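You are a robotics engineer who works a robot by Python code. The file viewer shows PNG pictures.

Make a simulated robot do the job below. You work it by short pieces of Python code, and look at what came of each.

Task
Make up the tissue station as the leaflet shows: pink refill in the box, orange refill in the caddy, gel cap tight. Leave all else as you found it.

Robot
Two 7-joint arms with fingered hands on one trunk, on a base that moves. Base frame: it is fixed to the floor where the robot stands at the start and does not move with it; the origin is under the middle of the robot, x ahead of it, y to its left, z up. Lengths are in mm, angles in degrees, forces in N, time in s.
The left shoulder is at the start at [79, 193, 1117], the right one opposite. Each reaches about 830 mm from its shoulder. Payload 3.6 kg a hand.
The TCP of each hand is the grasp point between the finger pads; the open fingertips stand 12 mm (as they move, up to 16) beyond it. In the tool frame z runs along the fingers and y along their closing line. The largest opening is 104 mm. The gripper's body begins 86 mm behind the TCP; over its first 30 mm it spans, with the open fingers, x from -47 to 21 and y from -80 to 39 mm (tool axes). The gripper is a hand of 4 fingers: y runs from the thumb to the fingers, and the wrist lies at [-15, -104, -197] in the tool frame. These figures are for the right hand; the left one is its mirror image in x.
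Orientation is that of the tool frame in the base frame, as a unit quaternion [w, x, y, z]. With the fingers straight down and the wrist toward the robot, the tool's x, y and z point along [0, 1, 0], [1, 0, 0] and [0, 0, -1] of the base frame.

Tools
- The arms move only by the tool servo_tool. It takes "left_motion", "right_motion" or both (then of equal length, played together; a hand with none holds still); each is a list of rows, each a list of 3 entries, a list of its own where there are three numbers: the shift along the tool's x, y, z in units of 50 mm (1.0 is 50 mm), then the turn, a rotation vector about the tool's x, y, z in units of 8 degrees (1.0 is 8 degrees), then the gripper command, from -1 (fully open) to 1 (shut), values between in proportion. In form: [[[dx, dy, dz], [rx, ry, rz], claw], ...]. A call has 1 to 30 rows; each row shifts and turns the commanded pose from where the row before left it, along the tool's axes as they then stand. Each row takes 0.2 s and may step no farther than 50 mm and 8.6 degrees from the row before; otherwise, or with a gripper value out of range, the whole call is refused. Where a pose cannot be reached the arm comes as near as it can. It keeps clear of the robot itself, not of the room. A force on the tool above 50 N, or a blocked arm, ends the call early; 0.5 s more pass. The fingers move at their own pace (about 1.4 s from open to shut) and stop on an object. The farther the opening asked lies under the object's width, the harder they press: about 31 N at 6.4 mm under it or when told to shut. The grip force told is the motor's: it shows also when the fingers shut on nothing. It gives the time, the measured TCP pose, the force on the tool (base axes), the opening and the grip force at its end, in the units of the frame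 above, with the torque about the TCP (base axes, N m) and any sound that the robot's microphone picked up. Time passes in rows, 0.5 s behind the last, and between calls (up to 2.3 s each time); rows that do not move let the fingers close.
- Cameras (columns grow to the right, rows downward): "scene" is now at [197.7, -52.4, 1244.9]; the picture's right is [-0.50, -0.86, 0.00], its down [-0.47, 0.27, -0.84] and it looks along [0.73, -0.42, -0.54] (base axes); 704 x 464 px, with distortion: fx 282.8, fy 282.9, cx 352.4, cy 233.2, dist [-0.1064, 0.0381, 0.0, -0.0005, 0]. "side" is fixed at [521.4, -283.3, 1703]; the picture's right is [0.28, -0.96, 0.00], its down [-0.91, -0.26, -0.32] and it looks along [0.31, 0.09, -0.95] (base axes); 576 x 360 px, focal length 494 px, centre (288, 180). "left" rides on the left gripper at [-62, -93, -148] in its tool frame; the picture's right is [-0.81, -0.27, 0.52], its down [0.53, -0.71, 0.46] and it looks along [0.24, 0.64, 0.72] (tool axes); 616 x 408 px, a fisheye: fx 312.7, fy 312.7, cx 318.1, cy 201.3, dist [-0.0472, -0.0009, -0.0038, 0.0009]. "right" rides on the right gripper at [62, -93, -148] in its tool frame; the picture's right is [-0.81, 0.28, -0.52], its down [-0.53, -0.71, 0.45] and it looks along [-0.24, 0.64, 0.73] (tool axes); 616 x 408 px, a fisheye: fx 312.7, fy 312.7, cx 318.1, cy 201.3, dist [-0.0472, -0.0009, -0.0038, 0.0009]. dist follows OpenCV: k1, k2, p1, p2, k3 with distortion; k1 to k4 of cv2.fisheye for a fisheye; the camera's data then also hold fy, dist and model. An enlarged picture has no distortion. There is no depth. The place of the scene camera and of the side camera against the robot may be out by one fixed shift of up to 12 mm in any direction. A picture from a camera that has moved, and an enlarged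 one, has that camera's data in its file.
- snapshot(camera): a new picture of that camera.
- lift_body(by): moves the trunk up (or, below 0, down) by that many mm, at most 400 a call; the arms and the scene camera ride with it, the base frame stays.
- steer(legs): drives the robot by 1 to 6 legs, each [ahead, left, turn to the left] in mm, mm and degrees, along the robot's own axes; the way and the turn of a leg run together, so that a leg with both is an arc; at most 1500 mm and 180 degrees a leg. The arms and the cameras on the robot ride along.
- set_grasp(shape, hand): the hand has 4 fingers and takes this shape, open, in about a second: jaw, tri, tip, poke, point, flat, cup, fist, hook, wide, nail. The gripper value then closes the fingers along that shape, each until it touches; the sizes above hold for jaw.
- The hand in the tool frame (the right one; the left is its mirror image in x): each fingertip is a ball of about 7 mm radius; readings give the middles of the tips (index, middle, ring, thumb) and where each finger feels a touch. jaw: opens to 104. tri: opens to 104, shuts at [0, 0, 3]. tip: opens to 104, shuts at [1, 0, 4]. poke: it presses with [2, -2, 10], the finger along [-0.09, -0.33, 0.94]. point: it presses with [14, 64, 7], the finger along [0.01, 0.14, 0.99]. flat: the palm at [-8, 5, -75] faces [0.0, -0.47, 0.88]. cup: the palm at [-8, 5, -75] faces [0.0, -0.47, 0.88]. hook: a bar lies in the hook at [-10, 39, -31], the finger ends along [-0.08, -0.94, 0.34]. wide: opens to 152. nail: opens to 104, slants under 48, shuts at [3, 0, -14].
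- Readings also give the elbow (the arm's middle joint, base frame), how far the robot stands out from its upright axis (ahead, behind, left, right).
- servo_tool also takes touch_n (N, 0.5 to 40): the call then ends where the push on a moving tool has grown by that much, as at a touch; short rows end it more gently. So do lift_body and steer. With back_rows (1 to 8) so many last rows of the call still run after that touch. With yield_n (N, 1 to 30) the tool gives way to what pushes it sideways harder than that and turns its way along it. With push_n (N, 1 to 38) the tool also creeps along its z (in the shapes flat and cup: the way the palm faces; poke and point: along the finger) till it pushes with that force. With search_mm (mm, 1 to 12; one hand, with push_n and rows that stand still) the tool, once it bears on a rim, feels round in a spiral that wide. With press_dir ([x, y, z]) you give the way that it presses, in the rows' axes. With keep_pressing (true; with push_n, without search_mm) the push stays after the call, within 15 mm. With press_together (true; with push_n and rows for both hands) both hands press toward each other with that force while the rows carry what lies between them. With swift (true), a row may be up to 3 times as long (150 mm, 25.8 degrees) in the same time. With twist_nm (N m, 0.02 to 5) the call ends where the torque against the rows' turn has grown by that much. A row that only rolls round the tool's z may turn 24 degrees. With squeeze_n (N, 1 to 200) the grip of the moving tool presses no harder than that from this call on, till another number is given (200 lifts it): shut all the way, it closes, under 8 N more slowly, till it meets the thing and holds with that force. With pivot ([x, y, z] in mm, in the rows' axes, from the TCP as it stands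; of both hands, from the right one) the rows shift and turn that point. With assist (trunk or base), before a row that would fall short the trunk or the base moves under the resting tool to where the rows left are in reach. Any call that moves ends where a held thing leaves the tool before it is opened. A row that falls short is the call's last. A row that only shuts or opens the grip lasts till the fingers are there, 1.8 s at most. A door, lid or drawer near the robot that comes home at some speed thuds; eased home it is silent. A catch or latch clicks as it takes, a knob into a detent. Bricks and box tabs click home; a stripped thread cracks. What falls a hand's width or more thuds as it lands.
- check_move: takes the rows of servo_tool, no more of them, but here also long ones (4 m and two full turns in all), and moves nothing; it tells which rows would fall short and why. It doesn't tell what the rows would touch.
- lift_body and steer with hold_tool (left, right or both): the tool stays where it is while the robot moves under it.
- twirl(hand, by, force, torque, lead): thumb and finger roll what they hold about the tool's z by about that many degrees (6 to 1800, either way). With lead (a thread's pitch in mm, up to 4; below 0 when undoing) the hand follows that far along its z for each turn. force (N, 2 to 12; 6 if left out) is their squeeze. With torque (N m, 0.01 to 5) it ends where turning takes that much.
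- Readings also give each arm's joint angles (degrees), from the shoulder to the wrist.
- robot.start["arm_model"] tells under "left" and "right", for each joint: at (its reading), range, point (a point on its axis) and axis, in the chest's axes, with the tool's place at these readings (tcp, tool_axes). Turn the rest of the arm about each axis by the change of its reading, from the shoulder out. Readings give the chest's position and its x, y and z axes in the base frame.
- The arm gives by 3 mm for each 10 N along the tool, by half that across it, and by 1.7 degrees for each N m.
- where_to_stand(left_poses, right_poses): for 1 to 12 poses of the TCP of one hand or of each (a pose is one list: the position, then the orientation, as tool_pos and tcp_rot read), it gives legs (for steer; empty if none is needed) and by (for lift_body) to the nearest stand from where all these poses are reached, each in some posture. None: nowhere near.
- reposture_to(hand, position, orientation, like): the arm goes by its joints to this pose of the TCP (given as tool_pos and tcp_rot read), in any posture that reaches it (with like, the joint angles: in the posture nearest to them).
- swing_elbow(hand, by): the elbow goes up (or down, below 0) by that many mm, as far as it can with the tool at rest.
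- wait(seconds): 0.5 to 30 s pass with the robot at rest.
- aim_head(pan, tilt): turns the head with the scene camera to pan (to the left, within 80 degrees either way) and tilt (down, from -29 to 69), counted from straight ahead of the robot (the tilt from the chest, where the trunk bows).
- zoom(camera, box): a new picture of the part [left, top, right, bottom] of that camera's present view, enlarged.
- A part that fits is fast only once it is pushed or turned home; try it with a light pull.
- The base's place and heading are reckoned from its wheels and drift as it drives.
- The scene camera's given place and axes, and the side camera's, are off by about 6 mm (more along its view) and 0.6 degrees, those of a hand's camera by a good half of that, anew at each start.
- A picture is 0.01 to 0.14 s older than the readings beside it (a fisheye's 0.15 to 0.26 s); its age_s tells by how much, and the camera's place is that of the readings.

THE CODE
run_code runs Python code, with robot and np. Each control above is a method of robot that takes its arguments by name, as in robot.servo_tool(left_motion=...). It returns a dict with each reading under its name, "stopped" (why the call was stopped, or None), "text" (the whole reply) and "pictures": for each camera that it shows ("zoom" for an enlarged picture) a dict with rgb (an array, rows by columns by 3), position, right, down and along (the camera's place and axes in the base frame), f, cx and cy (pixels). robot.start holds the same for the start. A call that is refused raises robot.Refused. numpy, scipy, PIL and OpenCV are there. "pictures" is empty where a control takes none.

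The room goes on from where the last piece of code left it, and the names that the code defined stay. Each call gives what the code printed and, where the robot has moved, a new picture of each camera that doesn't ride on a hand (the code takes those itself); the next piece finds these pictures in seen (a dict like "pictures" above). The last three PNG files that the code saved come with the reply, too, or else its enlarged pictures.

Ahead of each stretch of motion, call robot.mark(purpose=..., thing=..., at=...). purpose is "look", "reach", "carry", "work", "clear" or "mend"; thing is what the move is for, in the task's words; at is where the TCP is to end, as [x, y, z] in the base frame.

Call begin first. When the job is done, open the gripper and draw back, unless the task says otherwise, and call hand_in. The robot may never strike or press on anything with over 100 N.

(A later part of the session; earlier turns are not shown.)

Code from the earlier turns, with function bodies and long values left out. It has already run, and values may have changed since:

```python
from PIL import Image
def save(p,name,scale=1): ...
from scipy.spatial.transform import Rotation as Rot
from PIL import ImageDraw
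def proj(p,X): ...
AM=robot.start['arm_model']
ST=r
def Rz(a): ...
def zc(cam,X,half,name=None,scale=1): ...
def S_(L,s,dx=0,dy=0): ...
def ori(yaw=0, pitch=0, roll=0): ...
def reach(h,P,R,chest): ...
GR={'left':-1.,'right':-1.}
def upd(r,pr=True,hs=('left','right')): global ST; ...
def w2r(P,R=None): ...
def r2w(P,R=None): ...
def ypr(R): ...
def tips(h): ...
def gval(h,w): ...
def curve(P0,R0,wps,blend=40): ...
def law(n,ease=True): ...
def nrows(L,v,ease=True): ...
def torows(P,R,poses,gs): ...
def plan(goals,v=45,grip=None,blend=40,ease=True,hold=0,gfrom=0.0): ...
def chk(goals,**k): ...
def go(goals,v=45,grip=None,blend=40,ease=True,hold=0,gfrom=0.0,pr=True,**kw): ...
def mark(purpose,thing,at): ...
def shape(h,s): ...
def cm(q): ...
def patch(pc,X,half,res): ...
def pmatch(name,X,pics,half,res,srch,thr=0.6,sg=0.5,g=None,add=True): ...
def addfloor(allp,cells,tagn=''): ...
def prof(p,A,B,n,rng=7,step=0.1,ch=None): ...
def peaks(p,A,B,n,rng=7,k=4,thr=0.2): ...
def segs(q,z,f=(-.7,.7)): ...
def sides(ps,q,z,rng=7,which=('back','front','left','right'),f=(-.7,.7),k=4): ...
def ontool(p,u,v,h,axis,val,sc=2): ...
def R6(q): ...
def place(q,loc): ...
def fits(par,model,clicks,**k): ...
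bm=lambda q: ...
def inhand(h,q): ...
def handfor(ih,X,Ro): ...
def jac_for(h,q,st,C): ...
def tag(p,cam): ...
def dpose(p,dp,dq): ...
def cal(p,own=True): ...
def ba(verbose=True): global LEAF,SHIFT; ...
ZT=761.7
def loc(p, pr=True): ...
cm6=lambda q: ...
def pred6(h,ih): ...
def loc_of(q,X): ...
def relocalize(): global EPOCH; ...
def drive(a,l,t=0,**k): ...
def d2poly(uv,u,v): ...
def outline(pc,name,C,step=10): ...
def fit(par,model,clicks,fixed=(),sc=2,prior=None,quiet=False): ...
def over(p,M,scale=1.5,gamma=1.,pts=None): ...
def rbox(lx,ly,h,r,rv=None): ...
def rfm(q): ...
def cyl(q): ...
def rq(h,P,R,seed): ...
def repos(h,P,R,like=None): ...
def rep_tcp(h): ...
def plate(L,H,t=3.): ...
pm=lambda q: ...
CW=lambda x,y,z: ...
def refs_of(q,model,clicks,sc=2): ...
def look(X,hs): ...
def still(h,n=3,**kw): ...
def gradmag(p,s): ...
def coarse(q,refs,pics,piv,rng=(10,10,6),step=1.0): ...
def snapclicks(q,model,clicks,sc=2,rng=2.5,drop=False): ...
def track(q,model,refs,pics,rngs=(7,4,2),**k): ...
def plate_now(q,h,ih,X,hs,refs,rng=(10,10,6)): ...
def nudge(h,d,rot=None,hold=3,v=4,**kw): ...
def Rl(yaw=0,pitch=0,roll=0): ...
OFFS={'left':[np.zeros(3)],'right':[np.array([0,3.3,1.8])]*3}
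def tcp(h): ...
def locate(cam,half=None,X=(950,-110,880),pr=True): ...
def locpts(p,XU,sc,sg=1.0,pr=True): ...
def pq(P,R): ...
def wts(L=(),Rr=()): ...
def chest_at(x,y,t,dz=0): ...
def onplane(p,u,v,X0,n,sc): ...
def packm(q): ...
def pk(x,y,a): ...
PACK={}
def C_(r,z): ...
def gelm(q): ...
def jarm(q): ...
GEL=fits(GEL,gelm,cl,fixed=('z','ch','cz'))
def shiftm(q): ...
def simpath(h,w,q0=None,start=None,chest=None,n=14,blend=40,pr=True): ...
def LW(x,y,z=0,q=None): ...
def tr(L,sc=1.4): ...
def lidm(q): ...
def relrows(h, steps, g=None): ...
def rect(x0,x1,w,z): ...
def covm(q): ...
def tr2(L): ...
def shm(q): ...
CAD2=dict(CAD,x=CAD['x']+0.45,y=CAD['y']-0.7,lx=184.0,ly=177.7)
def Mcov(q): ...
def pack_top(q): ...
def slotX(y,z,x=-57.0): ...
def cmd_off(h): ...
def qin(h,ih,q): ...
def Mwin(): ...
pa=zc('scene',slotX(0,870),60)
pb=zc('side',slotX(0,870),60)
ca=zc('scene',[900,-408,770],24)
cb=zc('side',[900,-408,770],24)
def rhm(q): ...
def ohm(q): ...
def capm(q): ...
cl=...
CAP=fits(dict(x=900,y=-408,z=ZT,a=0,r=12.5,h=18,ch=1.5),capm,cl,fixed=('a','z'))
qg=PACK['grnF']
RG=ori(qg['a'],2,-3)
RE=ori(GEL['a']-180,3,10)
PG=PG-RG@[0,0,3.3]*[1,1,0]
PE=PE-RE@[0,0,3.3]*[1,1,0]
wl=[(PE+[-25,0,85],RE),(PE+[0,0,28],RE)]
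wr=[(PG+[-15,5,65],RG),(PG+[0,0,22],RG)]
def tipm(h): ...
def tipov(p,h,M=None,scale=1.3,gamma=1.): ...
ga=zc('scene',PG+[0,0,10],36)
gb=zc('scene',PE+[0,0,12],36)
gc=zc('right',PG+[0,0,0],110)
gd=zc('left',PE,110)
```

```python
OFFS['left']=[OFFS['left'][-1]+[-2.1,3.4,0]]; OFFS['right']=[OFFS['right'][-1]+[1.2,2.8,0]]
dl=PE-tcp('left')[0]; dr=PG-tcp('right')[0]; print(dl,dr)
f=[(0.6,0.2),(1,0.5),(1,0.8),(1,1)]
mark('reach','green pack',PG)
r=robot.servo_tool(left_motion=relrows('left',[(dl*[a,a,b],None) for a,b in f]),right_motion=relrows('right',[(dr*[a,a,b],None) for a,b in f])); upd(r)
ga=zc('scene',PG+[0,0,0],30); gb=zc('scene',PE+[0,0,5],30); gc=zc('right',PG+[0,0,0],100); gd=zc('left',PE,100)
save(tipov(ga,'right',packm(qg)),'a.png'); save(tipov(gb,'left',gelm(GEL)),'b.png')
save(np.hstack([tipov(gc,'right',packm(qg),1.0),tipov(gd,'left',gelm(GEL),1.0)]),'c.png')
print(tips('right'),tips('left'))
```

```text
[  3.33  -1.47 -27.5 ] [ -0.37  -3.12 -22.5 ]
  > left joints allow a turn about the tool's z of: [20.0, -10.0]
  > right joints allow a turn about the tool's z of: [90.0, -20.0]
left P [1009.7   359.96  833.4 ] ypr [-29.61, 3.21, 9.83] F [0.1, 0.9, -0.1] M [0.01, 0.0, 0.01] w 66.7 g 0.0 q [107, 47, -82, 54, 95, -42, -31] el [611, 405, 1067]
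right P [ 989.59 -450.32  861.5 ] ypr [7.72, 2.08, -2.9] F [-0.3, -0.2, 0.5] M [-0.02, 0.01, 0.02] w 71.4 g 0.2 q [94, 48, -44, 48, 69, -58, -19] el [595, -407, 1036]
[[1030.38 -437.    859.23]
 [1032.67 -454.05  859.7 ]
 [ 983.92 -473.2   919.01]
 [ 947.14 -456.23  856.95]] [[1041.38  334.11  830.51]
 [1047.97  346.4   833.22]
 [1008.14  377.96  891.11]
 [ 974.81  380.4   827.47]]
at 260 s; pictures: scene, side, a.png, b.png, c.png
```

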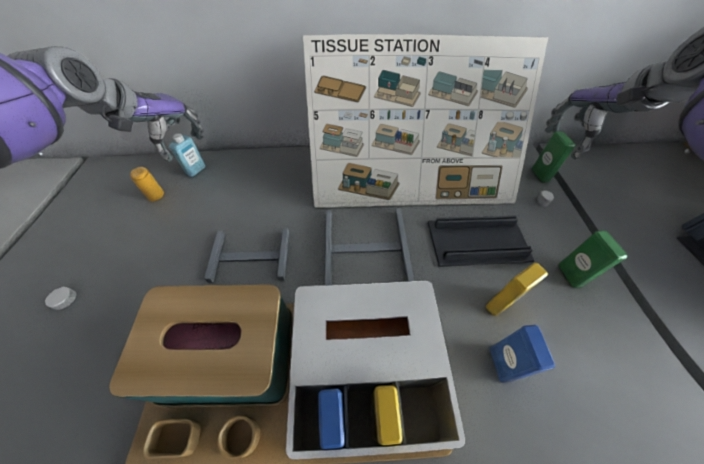

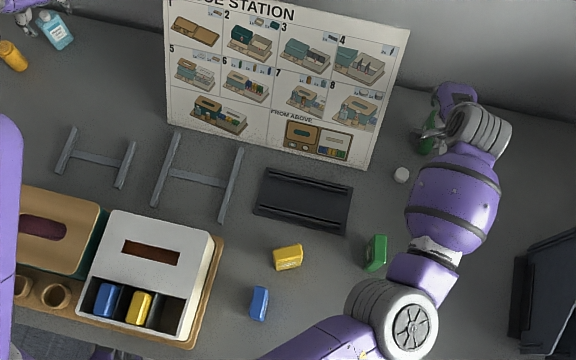

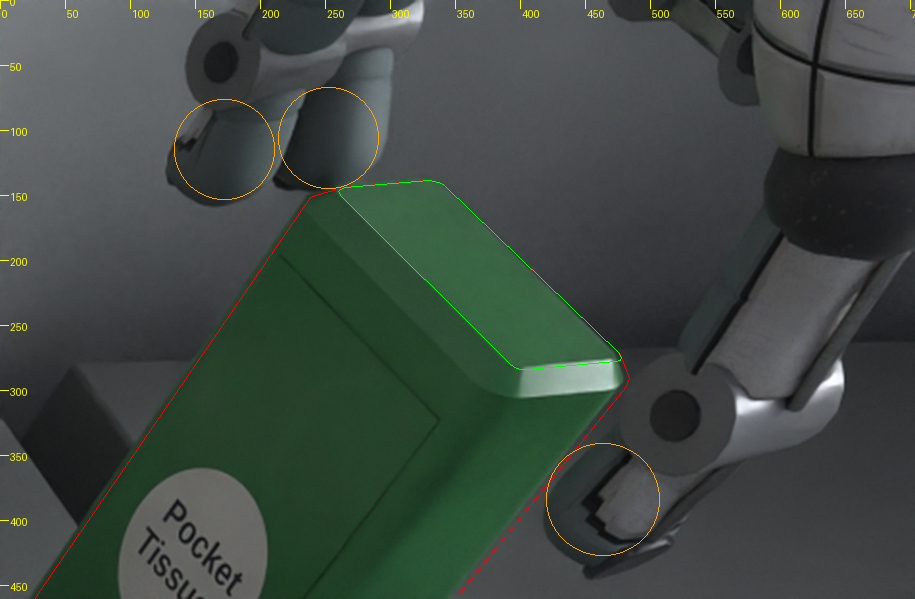

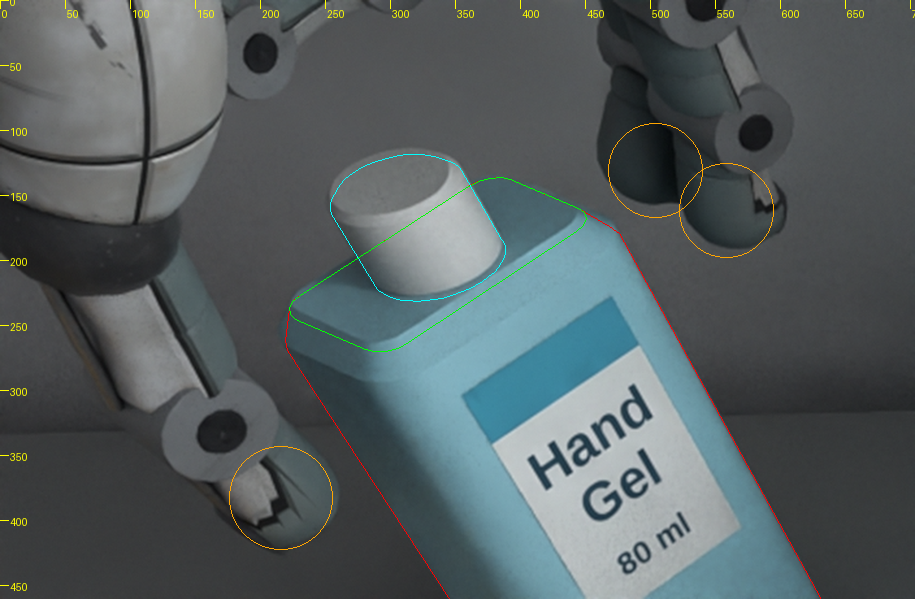

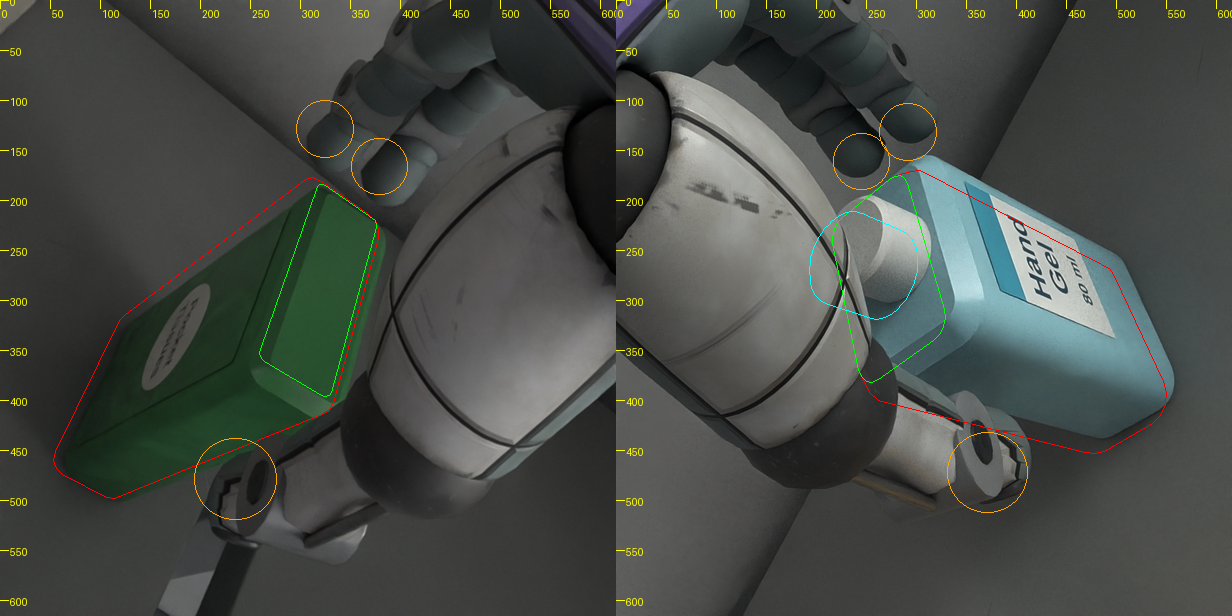

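```python
GR['left']=GR['right']=1.
r=robot.servo_tool(left_motion=relrows('left',[((-0.5,0.3,-0.5),None)]*2),right_motion=relrows('right',[((-1.3,-0.8,0),None)]*2),squeeze_n=8); upd(r)
print(ST['left_fingertips'],ST['right_fingertips'])
```

```text
> left joints allow a turn about the tool's z of: [20.0, -10.0]
  > right joints allow a turn about the tool's z of: [100.0, -20.0]
left P [1008.4   361.86  832.2 ] ypr [-29.61, 3.21, 9.83] F [-0.5, 0.0, -0.2] M [-0.01, 0.02, -0.02] w 48.0 g 0.0 q [107, 47, -82, 54, 94, -41, -31] el [612, 402, 1069]
right P [ 987.59 -451.32  861.4 ] ypr [7.72, 2.08, -2.9] F [1.4, 0.0, 0.3] M [0.01, -0.01, 0.0] w 54.6 g 0.0 q [94, 48, -44, 49, 69, -58, -19] el [592, -411, 1037]
[[-8.0, 32.0, 4.4], [7.4, 28.4, 3.7], [24.6, -7.0, -54.8], [-0.5, -32.3, 3.4]] [[7.9, 34.3, 3.7], [-9.4, 31.5, 4.4], [-24.8, -6.6, -56.6], [-0.3, -35.0, 3.1]]
at 261 s; pictures: scene, side
```

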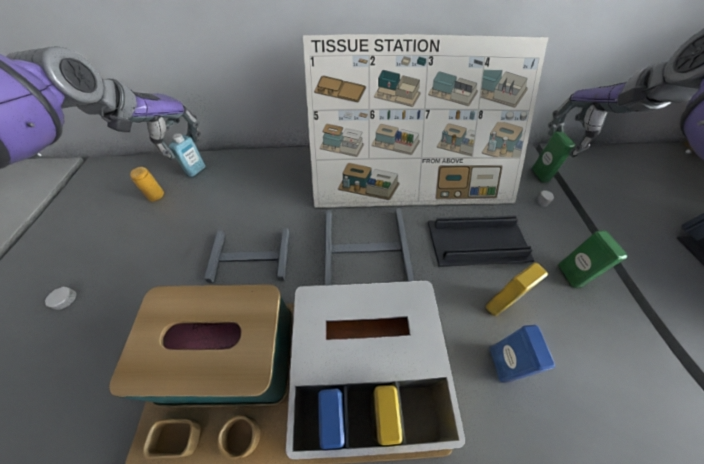

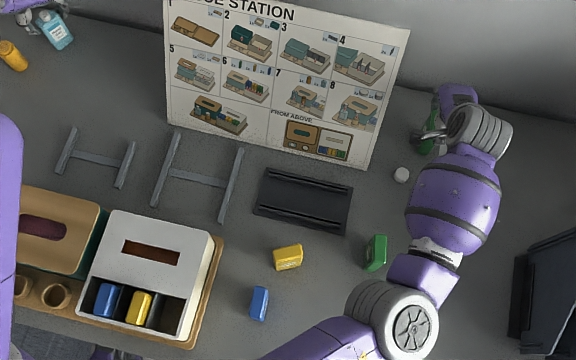

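```python
z1=[[0,0,0],[0,0,0],1.]
r=robot.servo_tool(left_motion=[z1],right_motion=[z1]); upd(r)
print(ST['left_fingertips'],ST['right_fingertips'])
ga=zc('scene',[988,-451,820],42); gb=zc('scene',[1009,361,812],38)
save(tipov(ga,'right',packm(qg)),'a.png'); save(tipov(gb,'left',gelm(GEL)),'b.png')
```

```text
> left joints allow a turn about the tool's z of: [20.0, -10.0]
  > right joints allow a turn about the tool's z of: [100.0, -20.0]
left P [1008.4   361.86  832.1 ] ypr [-29.61, 3.21, 9.83] F [-0.6, 0.3, 0.1] M [0.0, -0.01, -0.04] w 39.6 g 8.0 q [107, 47, -82, 54, 94, -41, -31] el [612, 402, 1069]
    left_mean force [0.03, 0.07, 0.0]
    left_touch [[-8.6, 21.0, 3.6], [7.5, 19.1, 4.3], None, [0.4, -25.3, 2.8]]
right P [ 987.59 -451.22  861.3 ] ypr [7.72, 2.08, -2.9] F [0.5, -0.5, -0.2] M [0.02, 0.01, 0.0] w 45.3 g 7.5 q [94, 48, -44, 49, 69, -58, -19] el [592, -411, 1037]
    right_mean force [-0.28, 0.07, 0.17]
    right_touch [[8.8, 23.9, 4.6], [-7.1, 23.0, 3.7], None, [-0.3, -27.1, 2.8]]
[[-9.2, 25.7, 3.7], [9.1, 25.2, 3.6], [24.6, -6.8, -58.0], [0.5, -31.0, 2.5]] [[9.4, 29.5, 3.9], [-9.6, 27.3, 3.8], [-24.2, -7.7, -58.4], [-0.3, -32.2, 3.1]]
at 262 s; pictures: scene, side, a.png, b.png
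```

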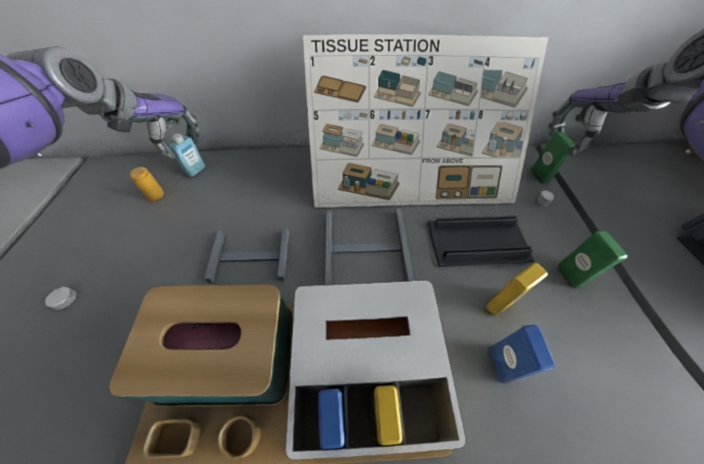

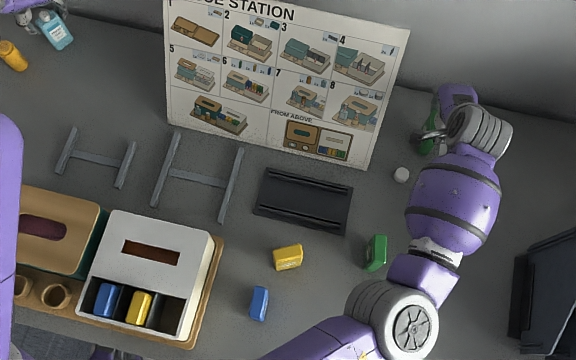

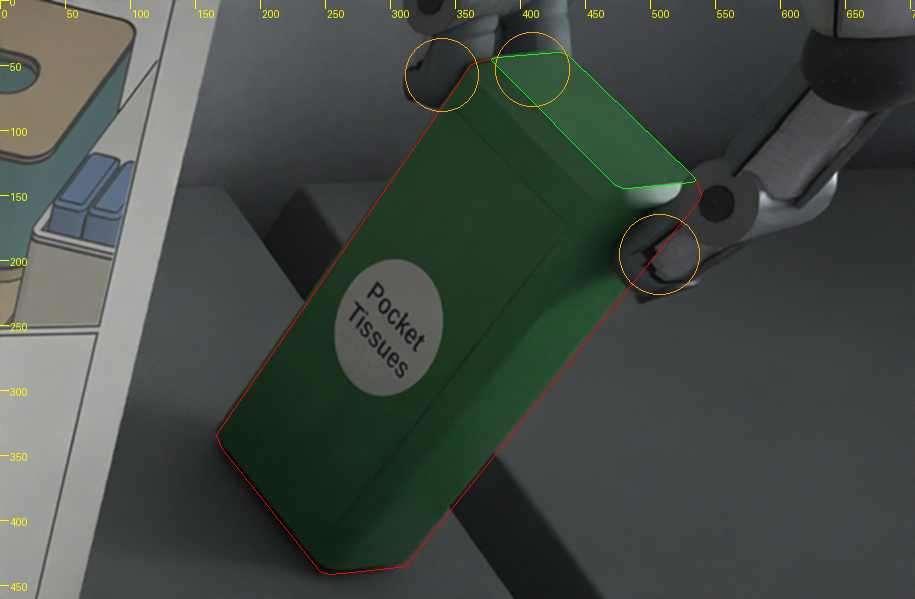

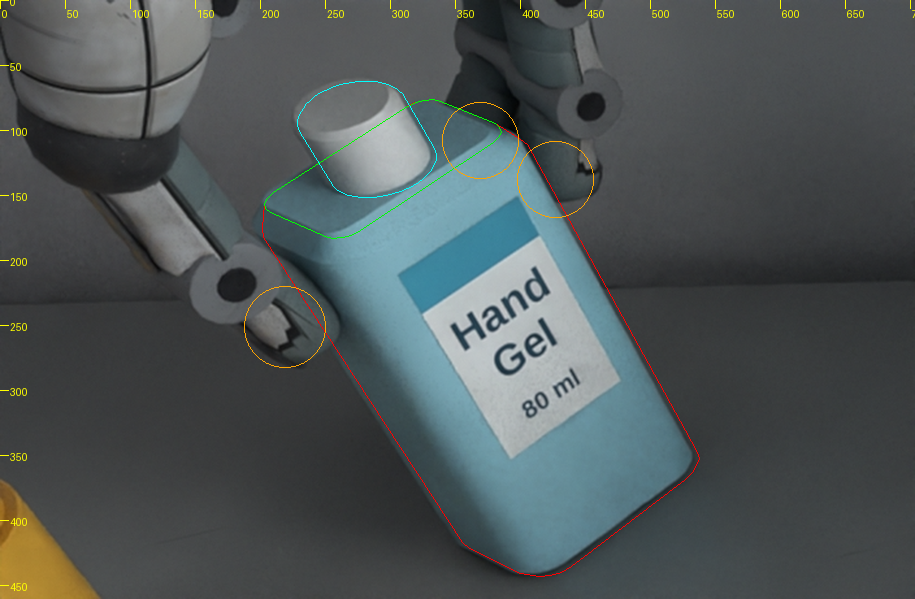

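```python
IHG=inhand('right',qg); IHE=inhand('left',GEL)
Pl,Rl=tcp('left'); Pr,Rr=tcp('right')
Pe,Re=handfor(IHE,[724,330,892],Rz(91.8)); print(Pe,ypr(Re))
wl=[(Pl+[-3,0,60],Rl),(Pl+[-70,0,120],Rz(-12)@Rl),(Pe,Re)]
wr=[(Pr+[-3,0,60],Rr),(np.array([850,-425,985.]),Rr),(np.array([785,-270,990.]),Rz(-3)@Rr)]
simpath('left',wl,n=5); simpath('right',wr,n=5)
ch=chest_at(75,-70,0)
for nm,P_,R_ in [('B1',slotX(70,875),ori(2,2,-3)),('G2',slotX(-70,875),ori(2,2,-3)),('bN',[583,-225,861],ori(4,2,0)),('yN',[675,-250,861],ori(-60,2,0)),('gN',[726,-399,861],ori(10,2,0))]:
    b=reach('right',np.array(P_,float),R_,ch); print(nm,b and (round(b[0]),np.round(b[1]),np.round(b[2])))
print(reach('left',np.array([496,218,843.]),Re,ch))
```

```text
[724.53 330.98 962.4 ] [-88.38, 3.21, 9.83]
[1008  362  832] True q [107, 46, -82, 52, 96, -42, -33] el [613, 400, 1067] wr [899, 402, 1023]
[987 362 909] True q [114, 53, -82, 63, 95, -50, -30] el [591, 428, 1100] wr [880, 409, 1099]
[923 359 951] True q [116, 65, -78, 78, 102, -58, -39] el [542, 464, 1114] wr [828, 428, 1142]
[857 350 956] True q [114, 74, -76, 89, 111, -62, -52] el [498, 486, 1115] wr [782, 440, 1147]
[791 341 959] True q [112, 81, -75, 98, 120, -68, -65] el [458, 499, 1119] wr [741, 446, 1150]
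[725 331 962] True q [112, 88, -74, 106, 127, -74, -77] el [421, 505, 1124] wr [702, 446, 1153]
[ 988 -451  861] True q [95, 47, -44, 48, 69, -58, -19] el [596, -405, 1040] wr [878, -471, 1055]
[ 969 -448  927] True q [98, 53, -44, 59, 68, -66, -12] el [579, -427, 1060] wr [859, -468, 1121]
[ 903 -435  960] True q [91, 66, -41, 83, 72, -69, 0] el [516, -469, 1070] wr [793, -455, 1154]
[ 845 -407  984] True q [86, 77, -39, 101, 75, -70, 12] el [467, -491, 1092] wr [735, -426, 1178]
[ 814 -340  988] True q [86, 78, -39, 116, 70, -74, 28] el [464, -492, 1094] wr [704, -357, 1182]
[ 785 -270  990] True q [89, 72, -40, 129, 64, -85, 44] el [490, -482, 1082] wr [674, -284, 1184]
B1 (19, array([120.,   2., -99., 110.,  49., -96., 106.]), array([ 467., -246., 1112.]))
G2 (14, array([116.,  30., -96., 130.,  42., -95.,  97.]), array([ 437., -394., 1091.]))
bN (18, array([ 91.,  54., -69., 126.,  39., -79.,  64.]), array([ 335., -501., 1029.]))
yN (12, array([ 115.,   30.,  -93.,   89.,   51., -103.,  118.]), array([ 437., -393., 1090.]))
gN (60, array([ 95.,  55., -62.,  79.,  67., -55.,  12.]), array([ 339., -505., 1046.]))
(np.float64(34.00599356654004), array([ 76.58,  83.86, -58.7 , 109.99, 118.95, -56.39, -80.64]), array([ 207.65,  429.6 , 1092.73]))
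at 262 s; pictures: none, as the robot has not moved
```

```python
print(np.array(AM['right']['range']).tolist())
T=[('B1',slotX(70,875),ori(2,2,-3)),('B1h',slotX(70,975),ori(2,2,-3)),('G2',slotX(-70,875),ori(2,2,-3)),('G2h',slotX(-70,975),ori(2,2,-3)),('bN',[583,-225,861],ori(4,2,0)),('yN',[675,-250,861],ori(-60,2,0)),('yNh',[675,-250,950],ori(-60,2,0)),('gN',[726,-399,861],ori(10,2,0))]
for C in [(75,-70,0),(40,-40,0),(10,-30,0),(40,20,0),(10,40,0),(40,20,-15),(10,0,-15),(40,-40,15)]:
    ch=chest_at(*C); o=[]
    for nm,P_,R_ in T:
        b=reach('right',np.array(P_,float),R_,ch); o.append('%s %s'%(nm,b and round(b[0])))
    b=reach('left',np.array([496,218,843.]),Re,ch); print(C,o,'gel',b and round(b[0]))
```

```text
[[-66.0, 170.0], [-23.0, 147.0], [-147.0, 147.0], [2.0, 144.0], [-164.0, 164.0], [-115.0, 115.0], [-172.0, 172.0]]
(75, -70, 0) ['B1 19', 'B1h 21', 'G2 14', 'G2h 14', 'bN 18', 'yN 12', 'yNh 13', 'gN 60'] gel 34
(40, -40, 0) ['B1 21', 'B1h 23', 'G2 18', 'G2h 17', 'bN 26', 'yN 14', 'yNh 14', 'gN 61'] gel 38
(10, -30, 0) ['B1 23', 'B1h 24', 'G2 23', 'G2h 23', 'bN 34', 'yN 16', 'yNh 15', 'gN 45'] gel 44
(40, 20, 0) ['B1 21', 'B1h 23', 'G2 14', 'G2h 13', 'bN 28', 'yN 17', 'yNh 15', 'gN 49'] gel 32
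(10, 40, 0) ['B1 24', 'B1h 24', 'G2 19', 'G2h 19', 'bN 36', 'yN 20', 'yNh 17', 'gN 11'] gel 38
(40, 20, -15) ['B1 25', 'B1h 26', 'G2 26', 'G2h 26', 'bN 40', 'yN 20', 'yNh 17', 'gN None'] gel 24
(10, 0, -15) ['B1 21', 'B1h 21', 'G2 31', 'G2h 30', 'bN 46', 'yN 24', 'yNh 19', 'gN None'] gel 33
(40, -40, 15) ['B1 18', 'B1h 18', 'G2 6', 'G2h 6', 'bN 16', 'yN 14', 'yNh 10', 'gN 68'] gel 47
at 262 s; pictures: none, as the robot has not moved
```

```python
Pe,Re=handfor(IHE,[778,300,892],Rz(91.8))
wl=[(Pl+[-3,0,60],Rl),(Pl+[-70,0,120],Rz(-15)@Rl),(Pe,Re)]
wr=[(Pr+[-3,0,60],Rr),(np.array([880,-440,982.]),Rr),(np.array([805,-330,990.]),Rz(-4)@Rr)]
chk({'left':wl,'right':wr},v=40)
mark('carry','green pack',[527,-362,990])
r=go({'left':wl,'right':wr},v=40)
if not r.get('stopped') and r['left_grasp_force']>4 and r['right_grasp_force']>4 and r['left_width']>35 and r['right_width']>40:
    r=drive(-278,-32,0)
```

```text
13 rows: every row is in reach
left fingertips at the last pose, as now bent (base frame): [[769.0, 270.0, 958.0], [787.0, 272.0, 961.0], [791.0, 307.0, 1023.0], [776.0, 328.0, 957.0]]
right fingertips at the last pose, as now bent (base frame): [[830.0, -322.0, 983.0], [830.0, -340.0, 984.0], [794.0, -355.0, 1047.0], [770.0, -335.0, 983.0]]
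  > left joints allow a turn about the tool's z of: [130.0, -200.0]
  > right joints allow a turn about the tool's z of: [150.0, -190.0]
left P [778.56 299.41 963.6 ] ypr [-88.43, 2.78, 9.72] F [0.9, -0.9, 0.1] M [-0.01, 0.0, -0.01] w 39.1 g 8.1 q [107, 77, -68, 100, 122, -74, -71] el [482, 490, 1111]
    left_touch [[-8.3, 20.0, 4.4], [7.1, 19.8, 2.3], None, [0.0, -24.9, 2.4]]
right P [ 805.87 -329.41  989.4 ] ypr [3.51, 2.26, -2.91] F [0.0, 0.6, -1.1] M [0.0, 0.0, 0.01] w 43.6 g 8.3 q [82, 79, -36, 121, 68, -76, 34] el [458, -495, 1095]
    right_touch [[7.2, 24.0, 4.5], [-7.0, 22.6, 3.7], None, [1.0, -26.9, 3.3]]
left P [508.44 269.68 963.2 ] ypr [-88.43, 2.78, 9.49] F [0.1, 1.0, -1.1] M [-0.01, -0.03, -0.01] w 39.2 g 8.3 q [107, 77, -68, 100, 122, -74, -71] el [208, 460, 1111]
    left_touch [[-8.0, 21.1, 4.8], [7.0, 20.0, 2.6], None, [-0.4, -24.3, 3.4]]
right P [ 535.95 -361.14  988.9 ] ypr [3.67, 2.26, -2.91] F [-0.5, 0.0, -0.5] M [0.02, 0.01, 0.04] w 43.6 g 8.0 q [82, 79, -36, 121, 68, -76, 34] el [187, -526, 1091]
    right_touch [[9.6, 24.5, 3.4], [-6.8, 22.4, 3.0], None, [1.3, -26.6, 3.4]]
epoch 4 69 pts rms 0.07 [-0.49, -2.27, -0.05, 0.04, -0.01, 0.01, 0.0, 0.36, 0.5] robot [34.1, -30.5, 0.1] chest [95.8, -29.1, 1135.6]
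at 267 s; pictures: scene, side, 1040_zoom.png
```

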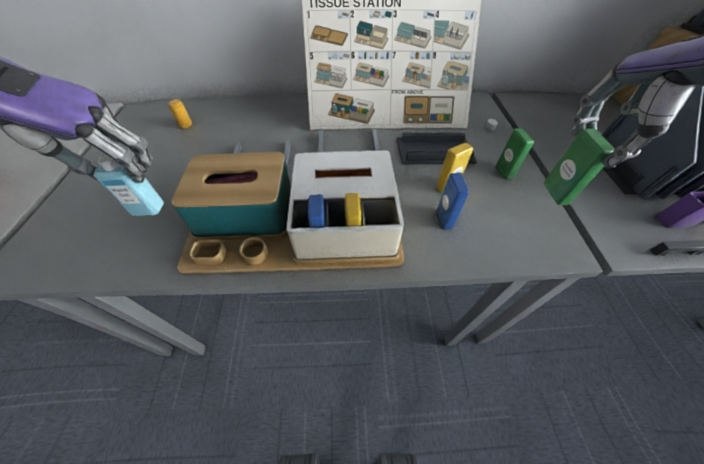

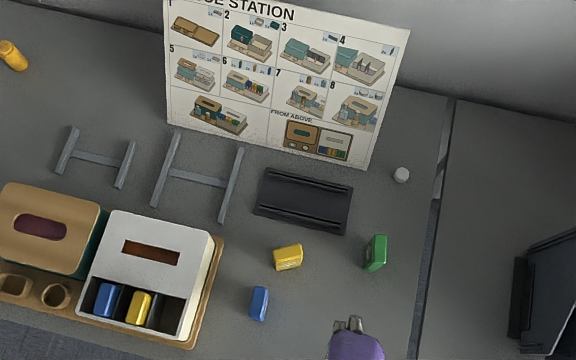

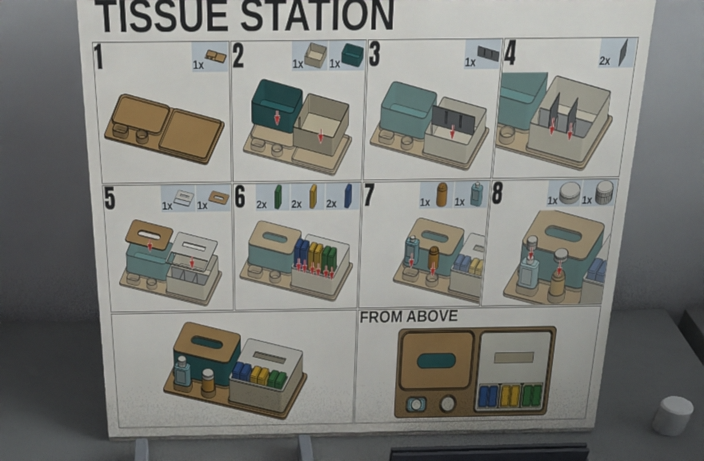

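```python
OFFS['right']=[OFFS['right'][-1]+[-1.0,-0.7,0]]
Ph_,Rh_=handfor(IHG,slotX(-44,871),Rz(2.09)); print(Ph_,ypr(Rh_))
wr=[(Ph_+[0,-70,14],Rh_),(Ph_,Rh_)]
simpath('right',wr,n=4)
mark('carry','green pack',Ph_)
r=go({'right':wr},v=42,hold=1)
q=qin('right',IHG,qg); print(q)
def look2(q,y,z=915,h1=55,h2=58):
    global pa,pb
    pa=zc('scene',slotX(y,z),h1); pb=zc('side',slotX(y,z),h2)
    M=dict(packm(q),**Mwin())
    save(over(pa,M,1.5),'a.png'); save(over(pb,M,2),'b.png')
look2(q,-44)
```

```text
[521.94 -71.7  970.6 ] [2.28, 2.08, -2.9]
[ 531 -364  989] True q [83, 79, -36, 121, 68, -76, 33] el [187, -525, 1096] wr [420, -376, 1182]
[ 528 -291  987] True q [88, 67, -39, 127, 60, -88, 45] el [241, -502, 1067] wr [417, -302, 1181]
[ 525 -217  986] True q [93, 53, -45, 130, 54, -100, 55] el [302, -459, 1048] wr [414, -227, 1180]
[ 522 -144  983] True q [97, 39, -52, 129, 48, -109, 63] el [355, -401, 1039] wr [411, -153, 1177]
[522 -72 971] True q [100, 26, -59, 125, 42, -113, 69] el [389, -338, 1032] wr [411, -81, 1164]
  > right joints allow a turn about the tool's z of: [130.0, -230.0]
right P [522.64 -72.45 970.2 ] ypr [2.42, 1.72, -2.79] F [-0.2, 0.3, 0.2] M [-0.03, -0.01, 0.02] w 43.6 g 8.4 q [114, 32, -73, 124, 52, -103, 78] el [390, -364, 1090]
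    right_touch [[8.6, 24.8, 3.6], [-6.8, 22.7, 4.7], None, [0.2, -27.6, 3.6]]
{'x': np.float64(522.2624808339067), 'y': np.float64(-72.581994660753), 'z': np.float64(870.6000774947049), 'a': np.float64(2.233911206846882), 'L': 50.79168591661459, 't': 22.811446230427947, 'h': 104.62433528096327, 'ch': 2.795289455208832, 'b': np.float64(0.3549243018757911), 'c': np.float64(0.10826422426227883)}
at 270 s; pictures: scene, side, a.png, b.png
```

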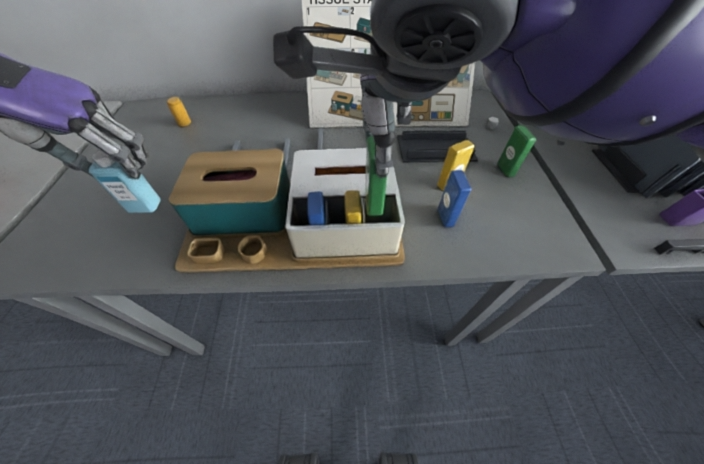

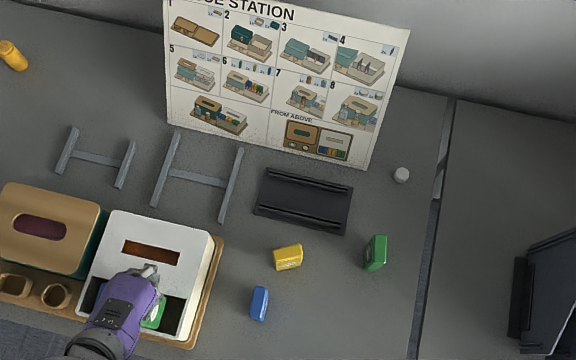

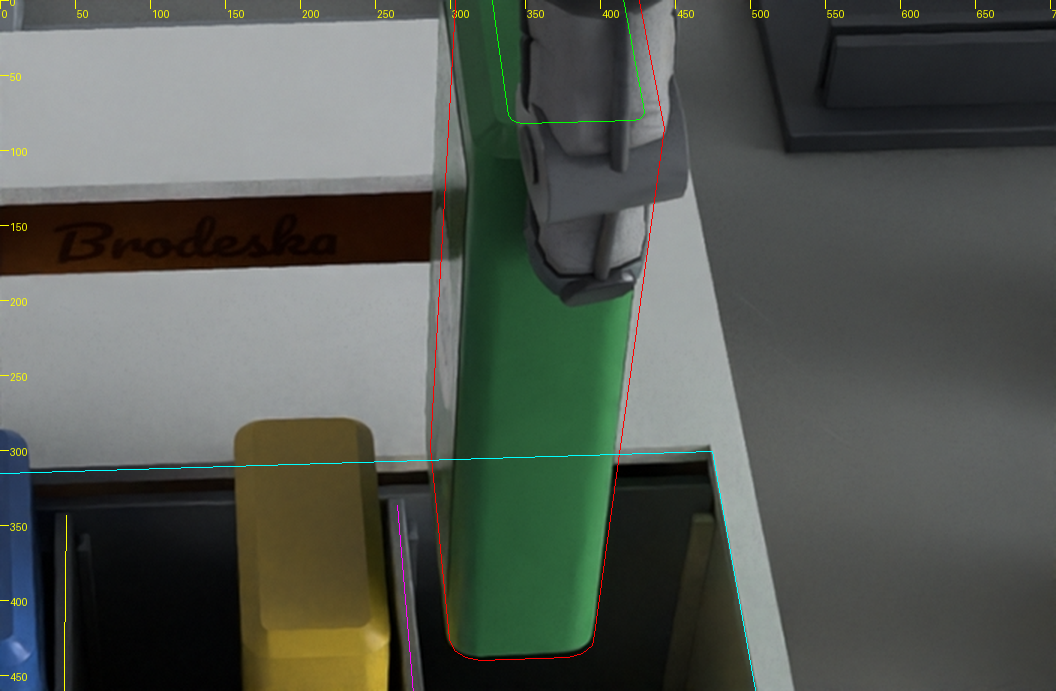

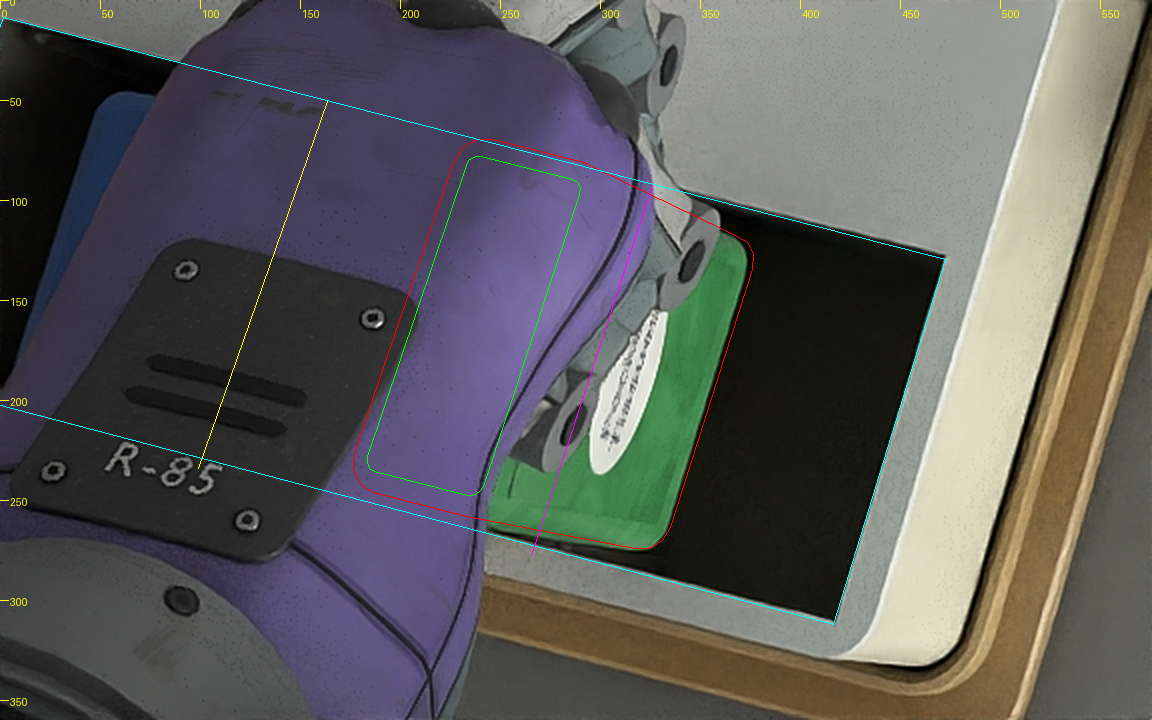

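```python
cl=[(pa,'H',S_([(438,60),(432,250),(428,420),(440,560),(500,654),(550,652),(600,560),(618,420),(630,320)],1.5)),
    (pb,'H',S_([(520,533),(600,546),(684,470),(715,380),(742,290),(735,240)],2))]
pri=lambda q,s=1.5: dict(a=(q['a'],2),b=(q['b'],s),c=(q['c'],s),z=(q['z'],1.0))
qf=fits(q,packm,cl,fixed=('L','t','h','ch'),prior=pri(q))
def locs(qf): print('bottom',loc_of(CAD2,[qf['x'],qf['y'],qf['z']]),'top',loc_of(CAD2,np.array([qf['x'],qf['y'],qf['z']])+R6(qf)@[0,0,104]))
locs(qf)
def ov2(q):
    M=dict(packm(q),**Mwin()); save(over(pa,M,1.5),'a.png'); save(over(pb,M,2),'b.png')
ov2(qf)
```

```text
x=522.08(0.2) y=-72.10(0.1) z=872.01(0.2) a=3.24(0.2) b=-0.47(0.3) c=-0.85(0.1) | res rms 0.60 max 1.2
bottom [-57.11 -44.1  872.01] top [-57.99 -42.57 975.99]
at 270 s; pictures: a.png, b.png
```

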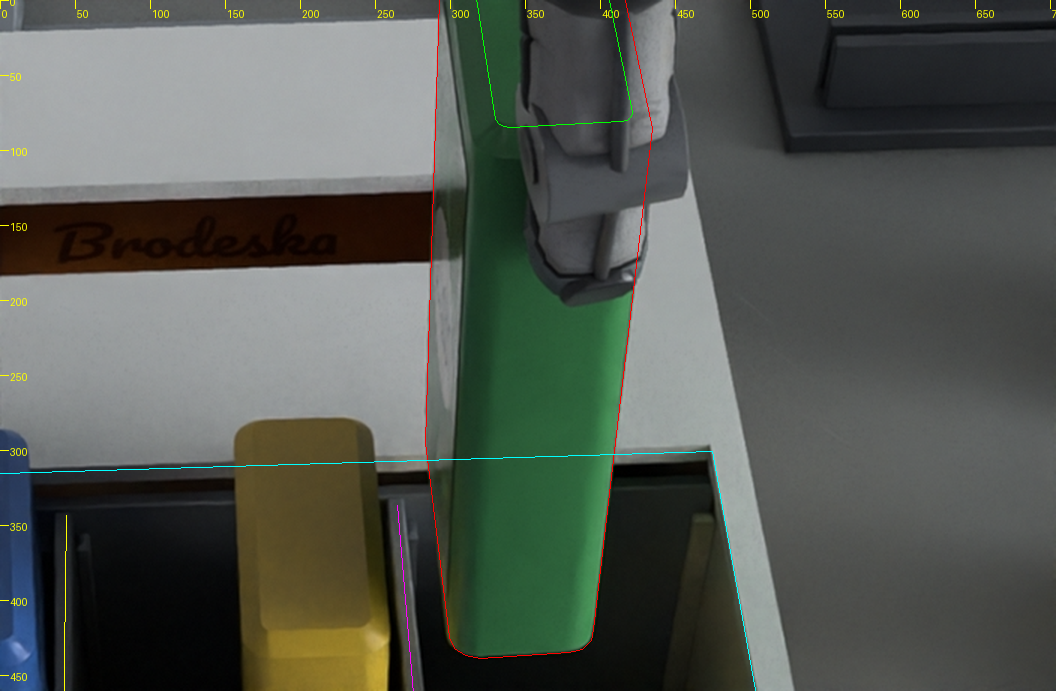

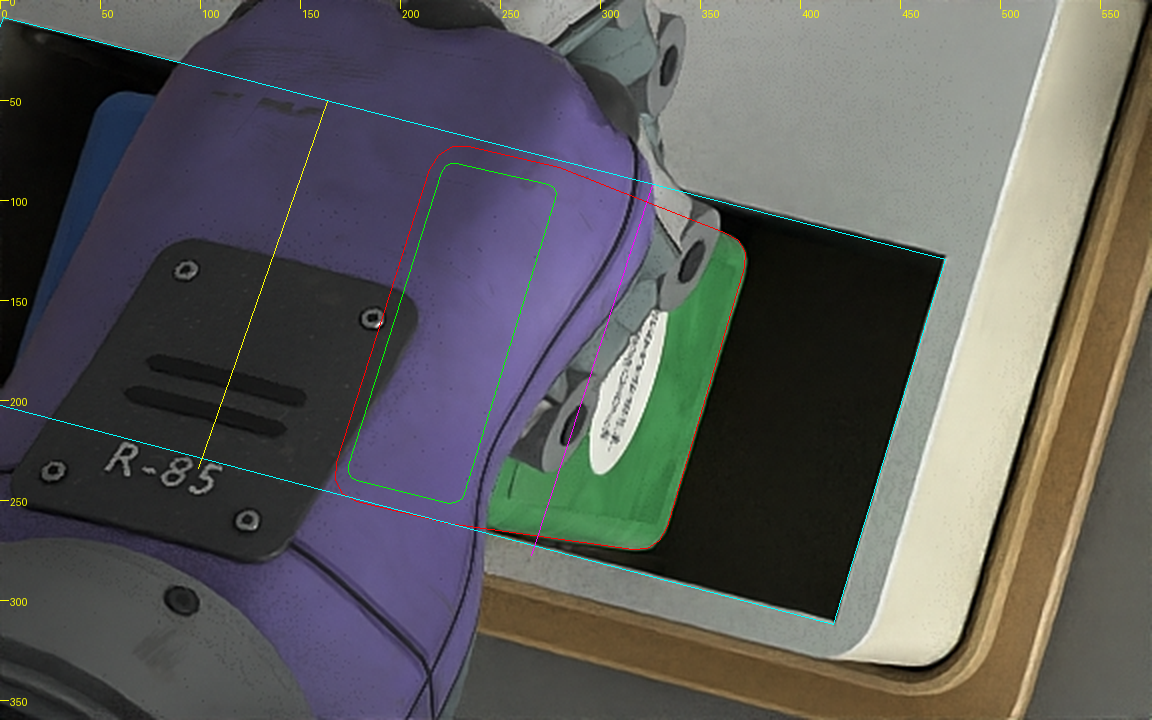

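```python
def lower_pack(h,qf,y,name,x=-56.7,zf=775.3,tn=3):
    ih=inhand(h,qf); P,R=tcp(h); a=2.09+180*round((qf['a']-2.09)/180)
    Pt,Rt=handfor(ih,slotX(y,qf['z'],x),Rz(a)); d=Pt-P; Qr=Rot.from_matrix(Rt@R.T); print(d,Qr.as_rotvec(degrees=True))
    D=qf['z']-zf; mark('carry',name,P+d+[0,0,-D])
    zs=[-0.5,-2.5,-6,-10.5]+list(np.linspace(-15.5,-D+3,int(np.ceil((D-18.5)/5))+1))+[-D+1,-D-0.5,-D-2,-D-3.5]
    steps=[(d*0.6+[0,0,zs[0]],(Qr**0.6).as_matrix())]+[(d+[0,0,z],Qr.as_matrix()) for z in zs[1:]]
    r=robot.servo_tool(**{h+'_motion':relrows(h,steps[:30])},touch_n=tn); upd(r,True,[h])
    q=qin(h,ih,qf); locs(q); print('tips z',tips(h)[:,2]); return ih,q
IHG,q=lower_pack('right',qf,-44.0,'green pack')
look2(q,-30,870,45,55)
```

```text
[ 1.26 -1.33 -0.02] [ 0.83  0.51 -1.15]
STOPPED: stopped in row 25 (right hand): the force on the tool changed by as much as was asked; the commanded pose now lies on the row's line, as far along as the tool got
  > right joints allow a turn about the tool's z of: [90.0, -240.0]
  > stopped in row 25 (right hand): the force on the tool changed by as much as was asked; the commanded pose now lies on the row's line, as far along as the tool got
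right P [523.54 -71.95 875.1 ] ypr [1.28, 1.76, -2.13] F [-0.5, -0.8, 0.1] M [0.01, 0.01, 0.0] w 43.6 g 7.9 q [104, 33, -82, 124, 38, -95, 82] el [378, -367, 1039]
    right_touch [[8.9, 24.3, 3.8], [-6.9, 22.2, 4.9], None, [0.1, -27.5, 2.9]]
bottom [-56.11 -42.49 776.92] top [-57.04 -42.14 880.91]
tips z [871.09 872.44 941.44 871.05]
at 275 s; pictures: scene, side, a.png, b.png
```

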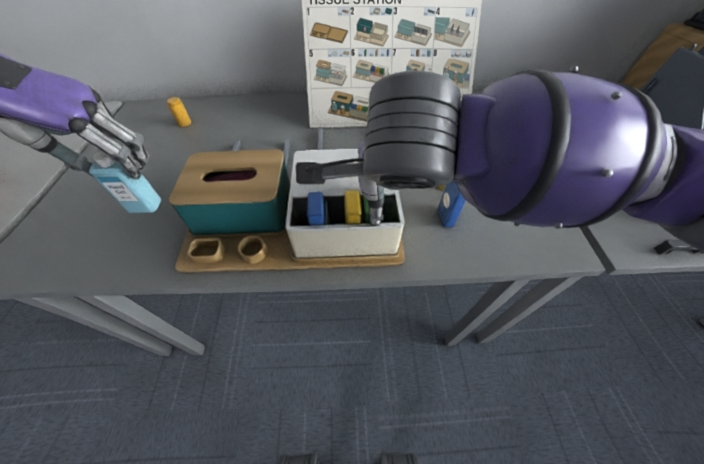

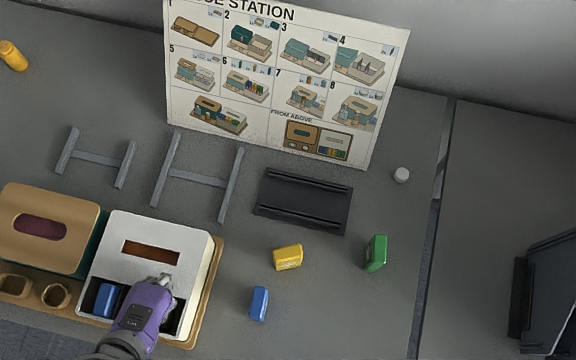

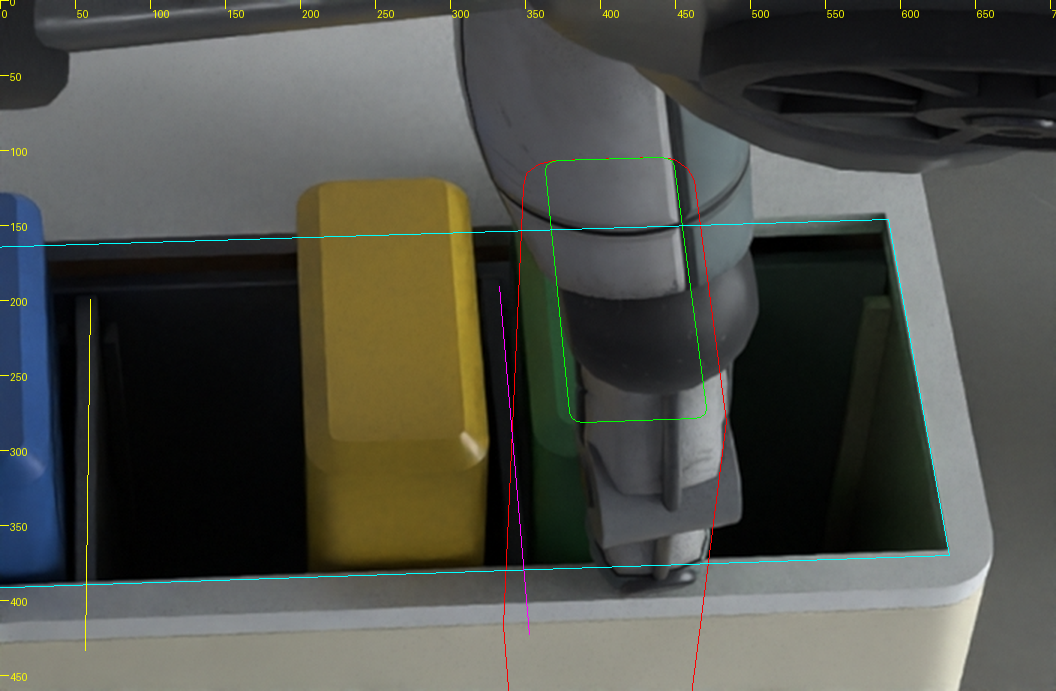

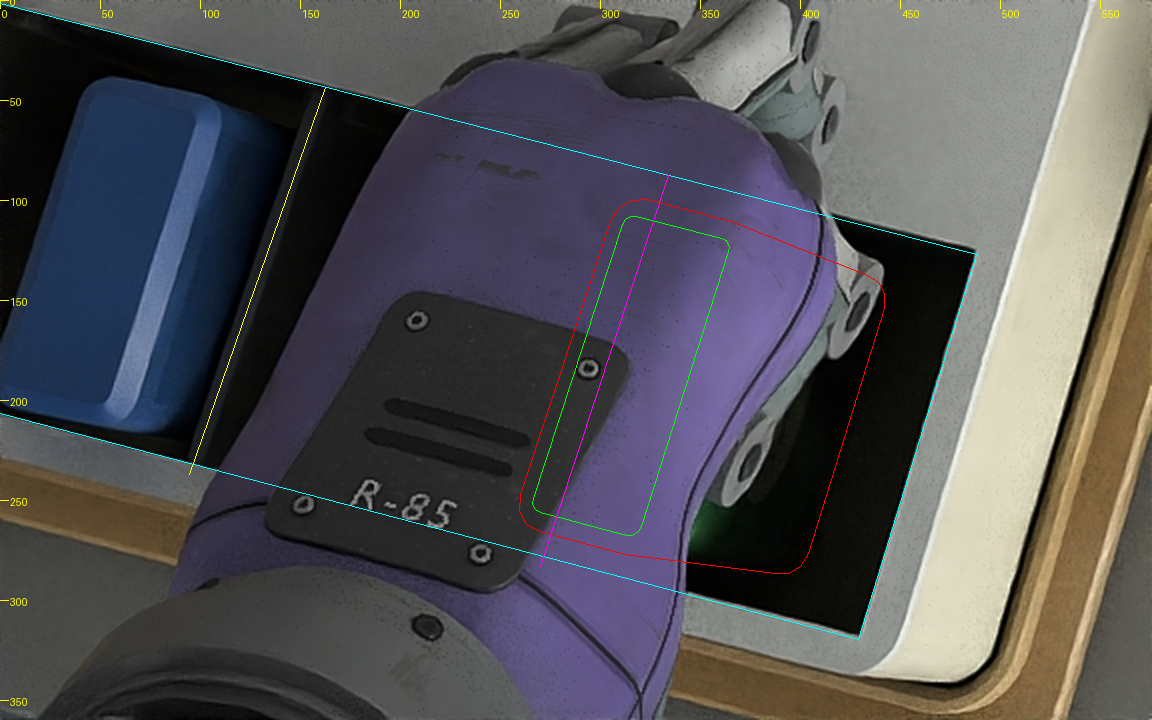

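```python
def opento(h,w,shift=(0,0,0)):
    g=gval(h,w); GR[h]=g; r=robot.servo_tool(**{h+'_motion':[[[s/50 for s in shift],[0,0,0],g]]}); upd(r,False); print('w',r[h+'_width'],r.get(h+'_touch')); return r
def grasp_pose(q,yaw,pitch=2,roll=-2,z=861.5):
    R=ori(yaw,pitch,roll); return np.array([q['x'],q['y'],z])-R@[0,0,3.3]*[1,1,0],R
P,R=tcp('right'); mark('clear','green pack',P+[0,0,35])
r=opento('right',66)
qn=PACK['blueN']; PG,RG=grasp_pose(qn,qn['a'])
wr=[(P+[0,0,42],R),(PG+[0,0,62],RG),(PG,RG)]
mark('reach','blue pack',PG)
if r['right_width']>58:
    r=go({'right':wr},v=34,grip={'right':gval('right',72)},blend=22)
def lookg(q,h='right'):
    X=np.array([q['x'],q['y'],850]); ga=zc('scene',X,30); gb=zc('side',X,40); gc=zc(h,X,100)
    save(tipov(ga,h,packm(q)),'a.png'); save(tipov(gb,h,packm(q),1.5),'b.png'); save(tipov(gc,h,packm(q),1.0),'c.png')
    T=tips(h); print('tips in pack frame',[np.round(loc_of(q,T[i]),1).tolist() for i in (0,1,3)])
lookg(qn)
```

```text
w 68.3 None
  > right joints allow a turn about the tool's z of: [120.0, -200.0]
right P [ 581.41 -224.4   859.2 ] ypr [4.12, 1.95, -2.1] F [-0.2, 0.1, -0.4] M [-0.04, -0.01, 0.03] w 73.8 g 0.0 q [98, 57, -75, 116, 43, -70, 59] el [296, -470, 1052]
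tips in pack frame [[41.3, 9.4, 856.0], [41.9, -8.3, 857.0], [-45.6, 0.2, 855.1]]
at 279 s; pictures: scene, side, a.png, b.png, c.png
```

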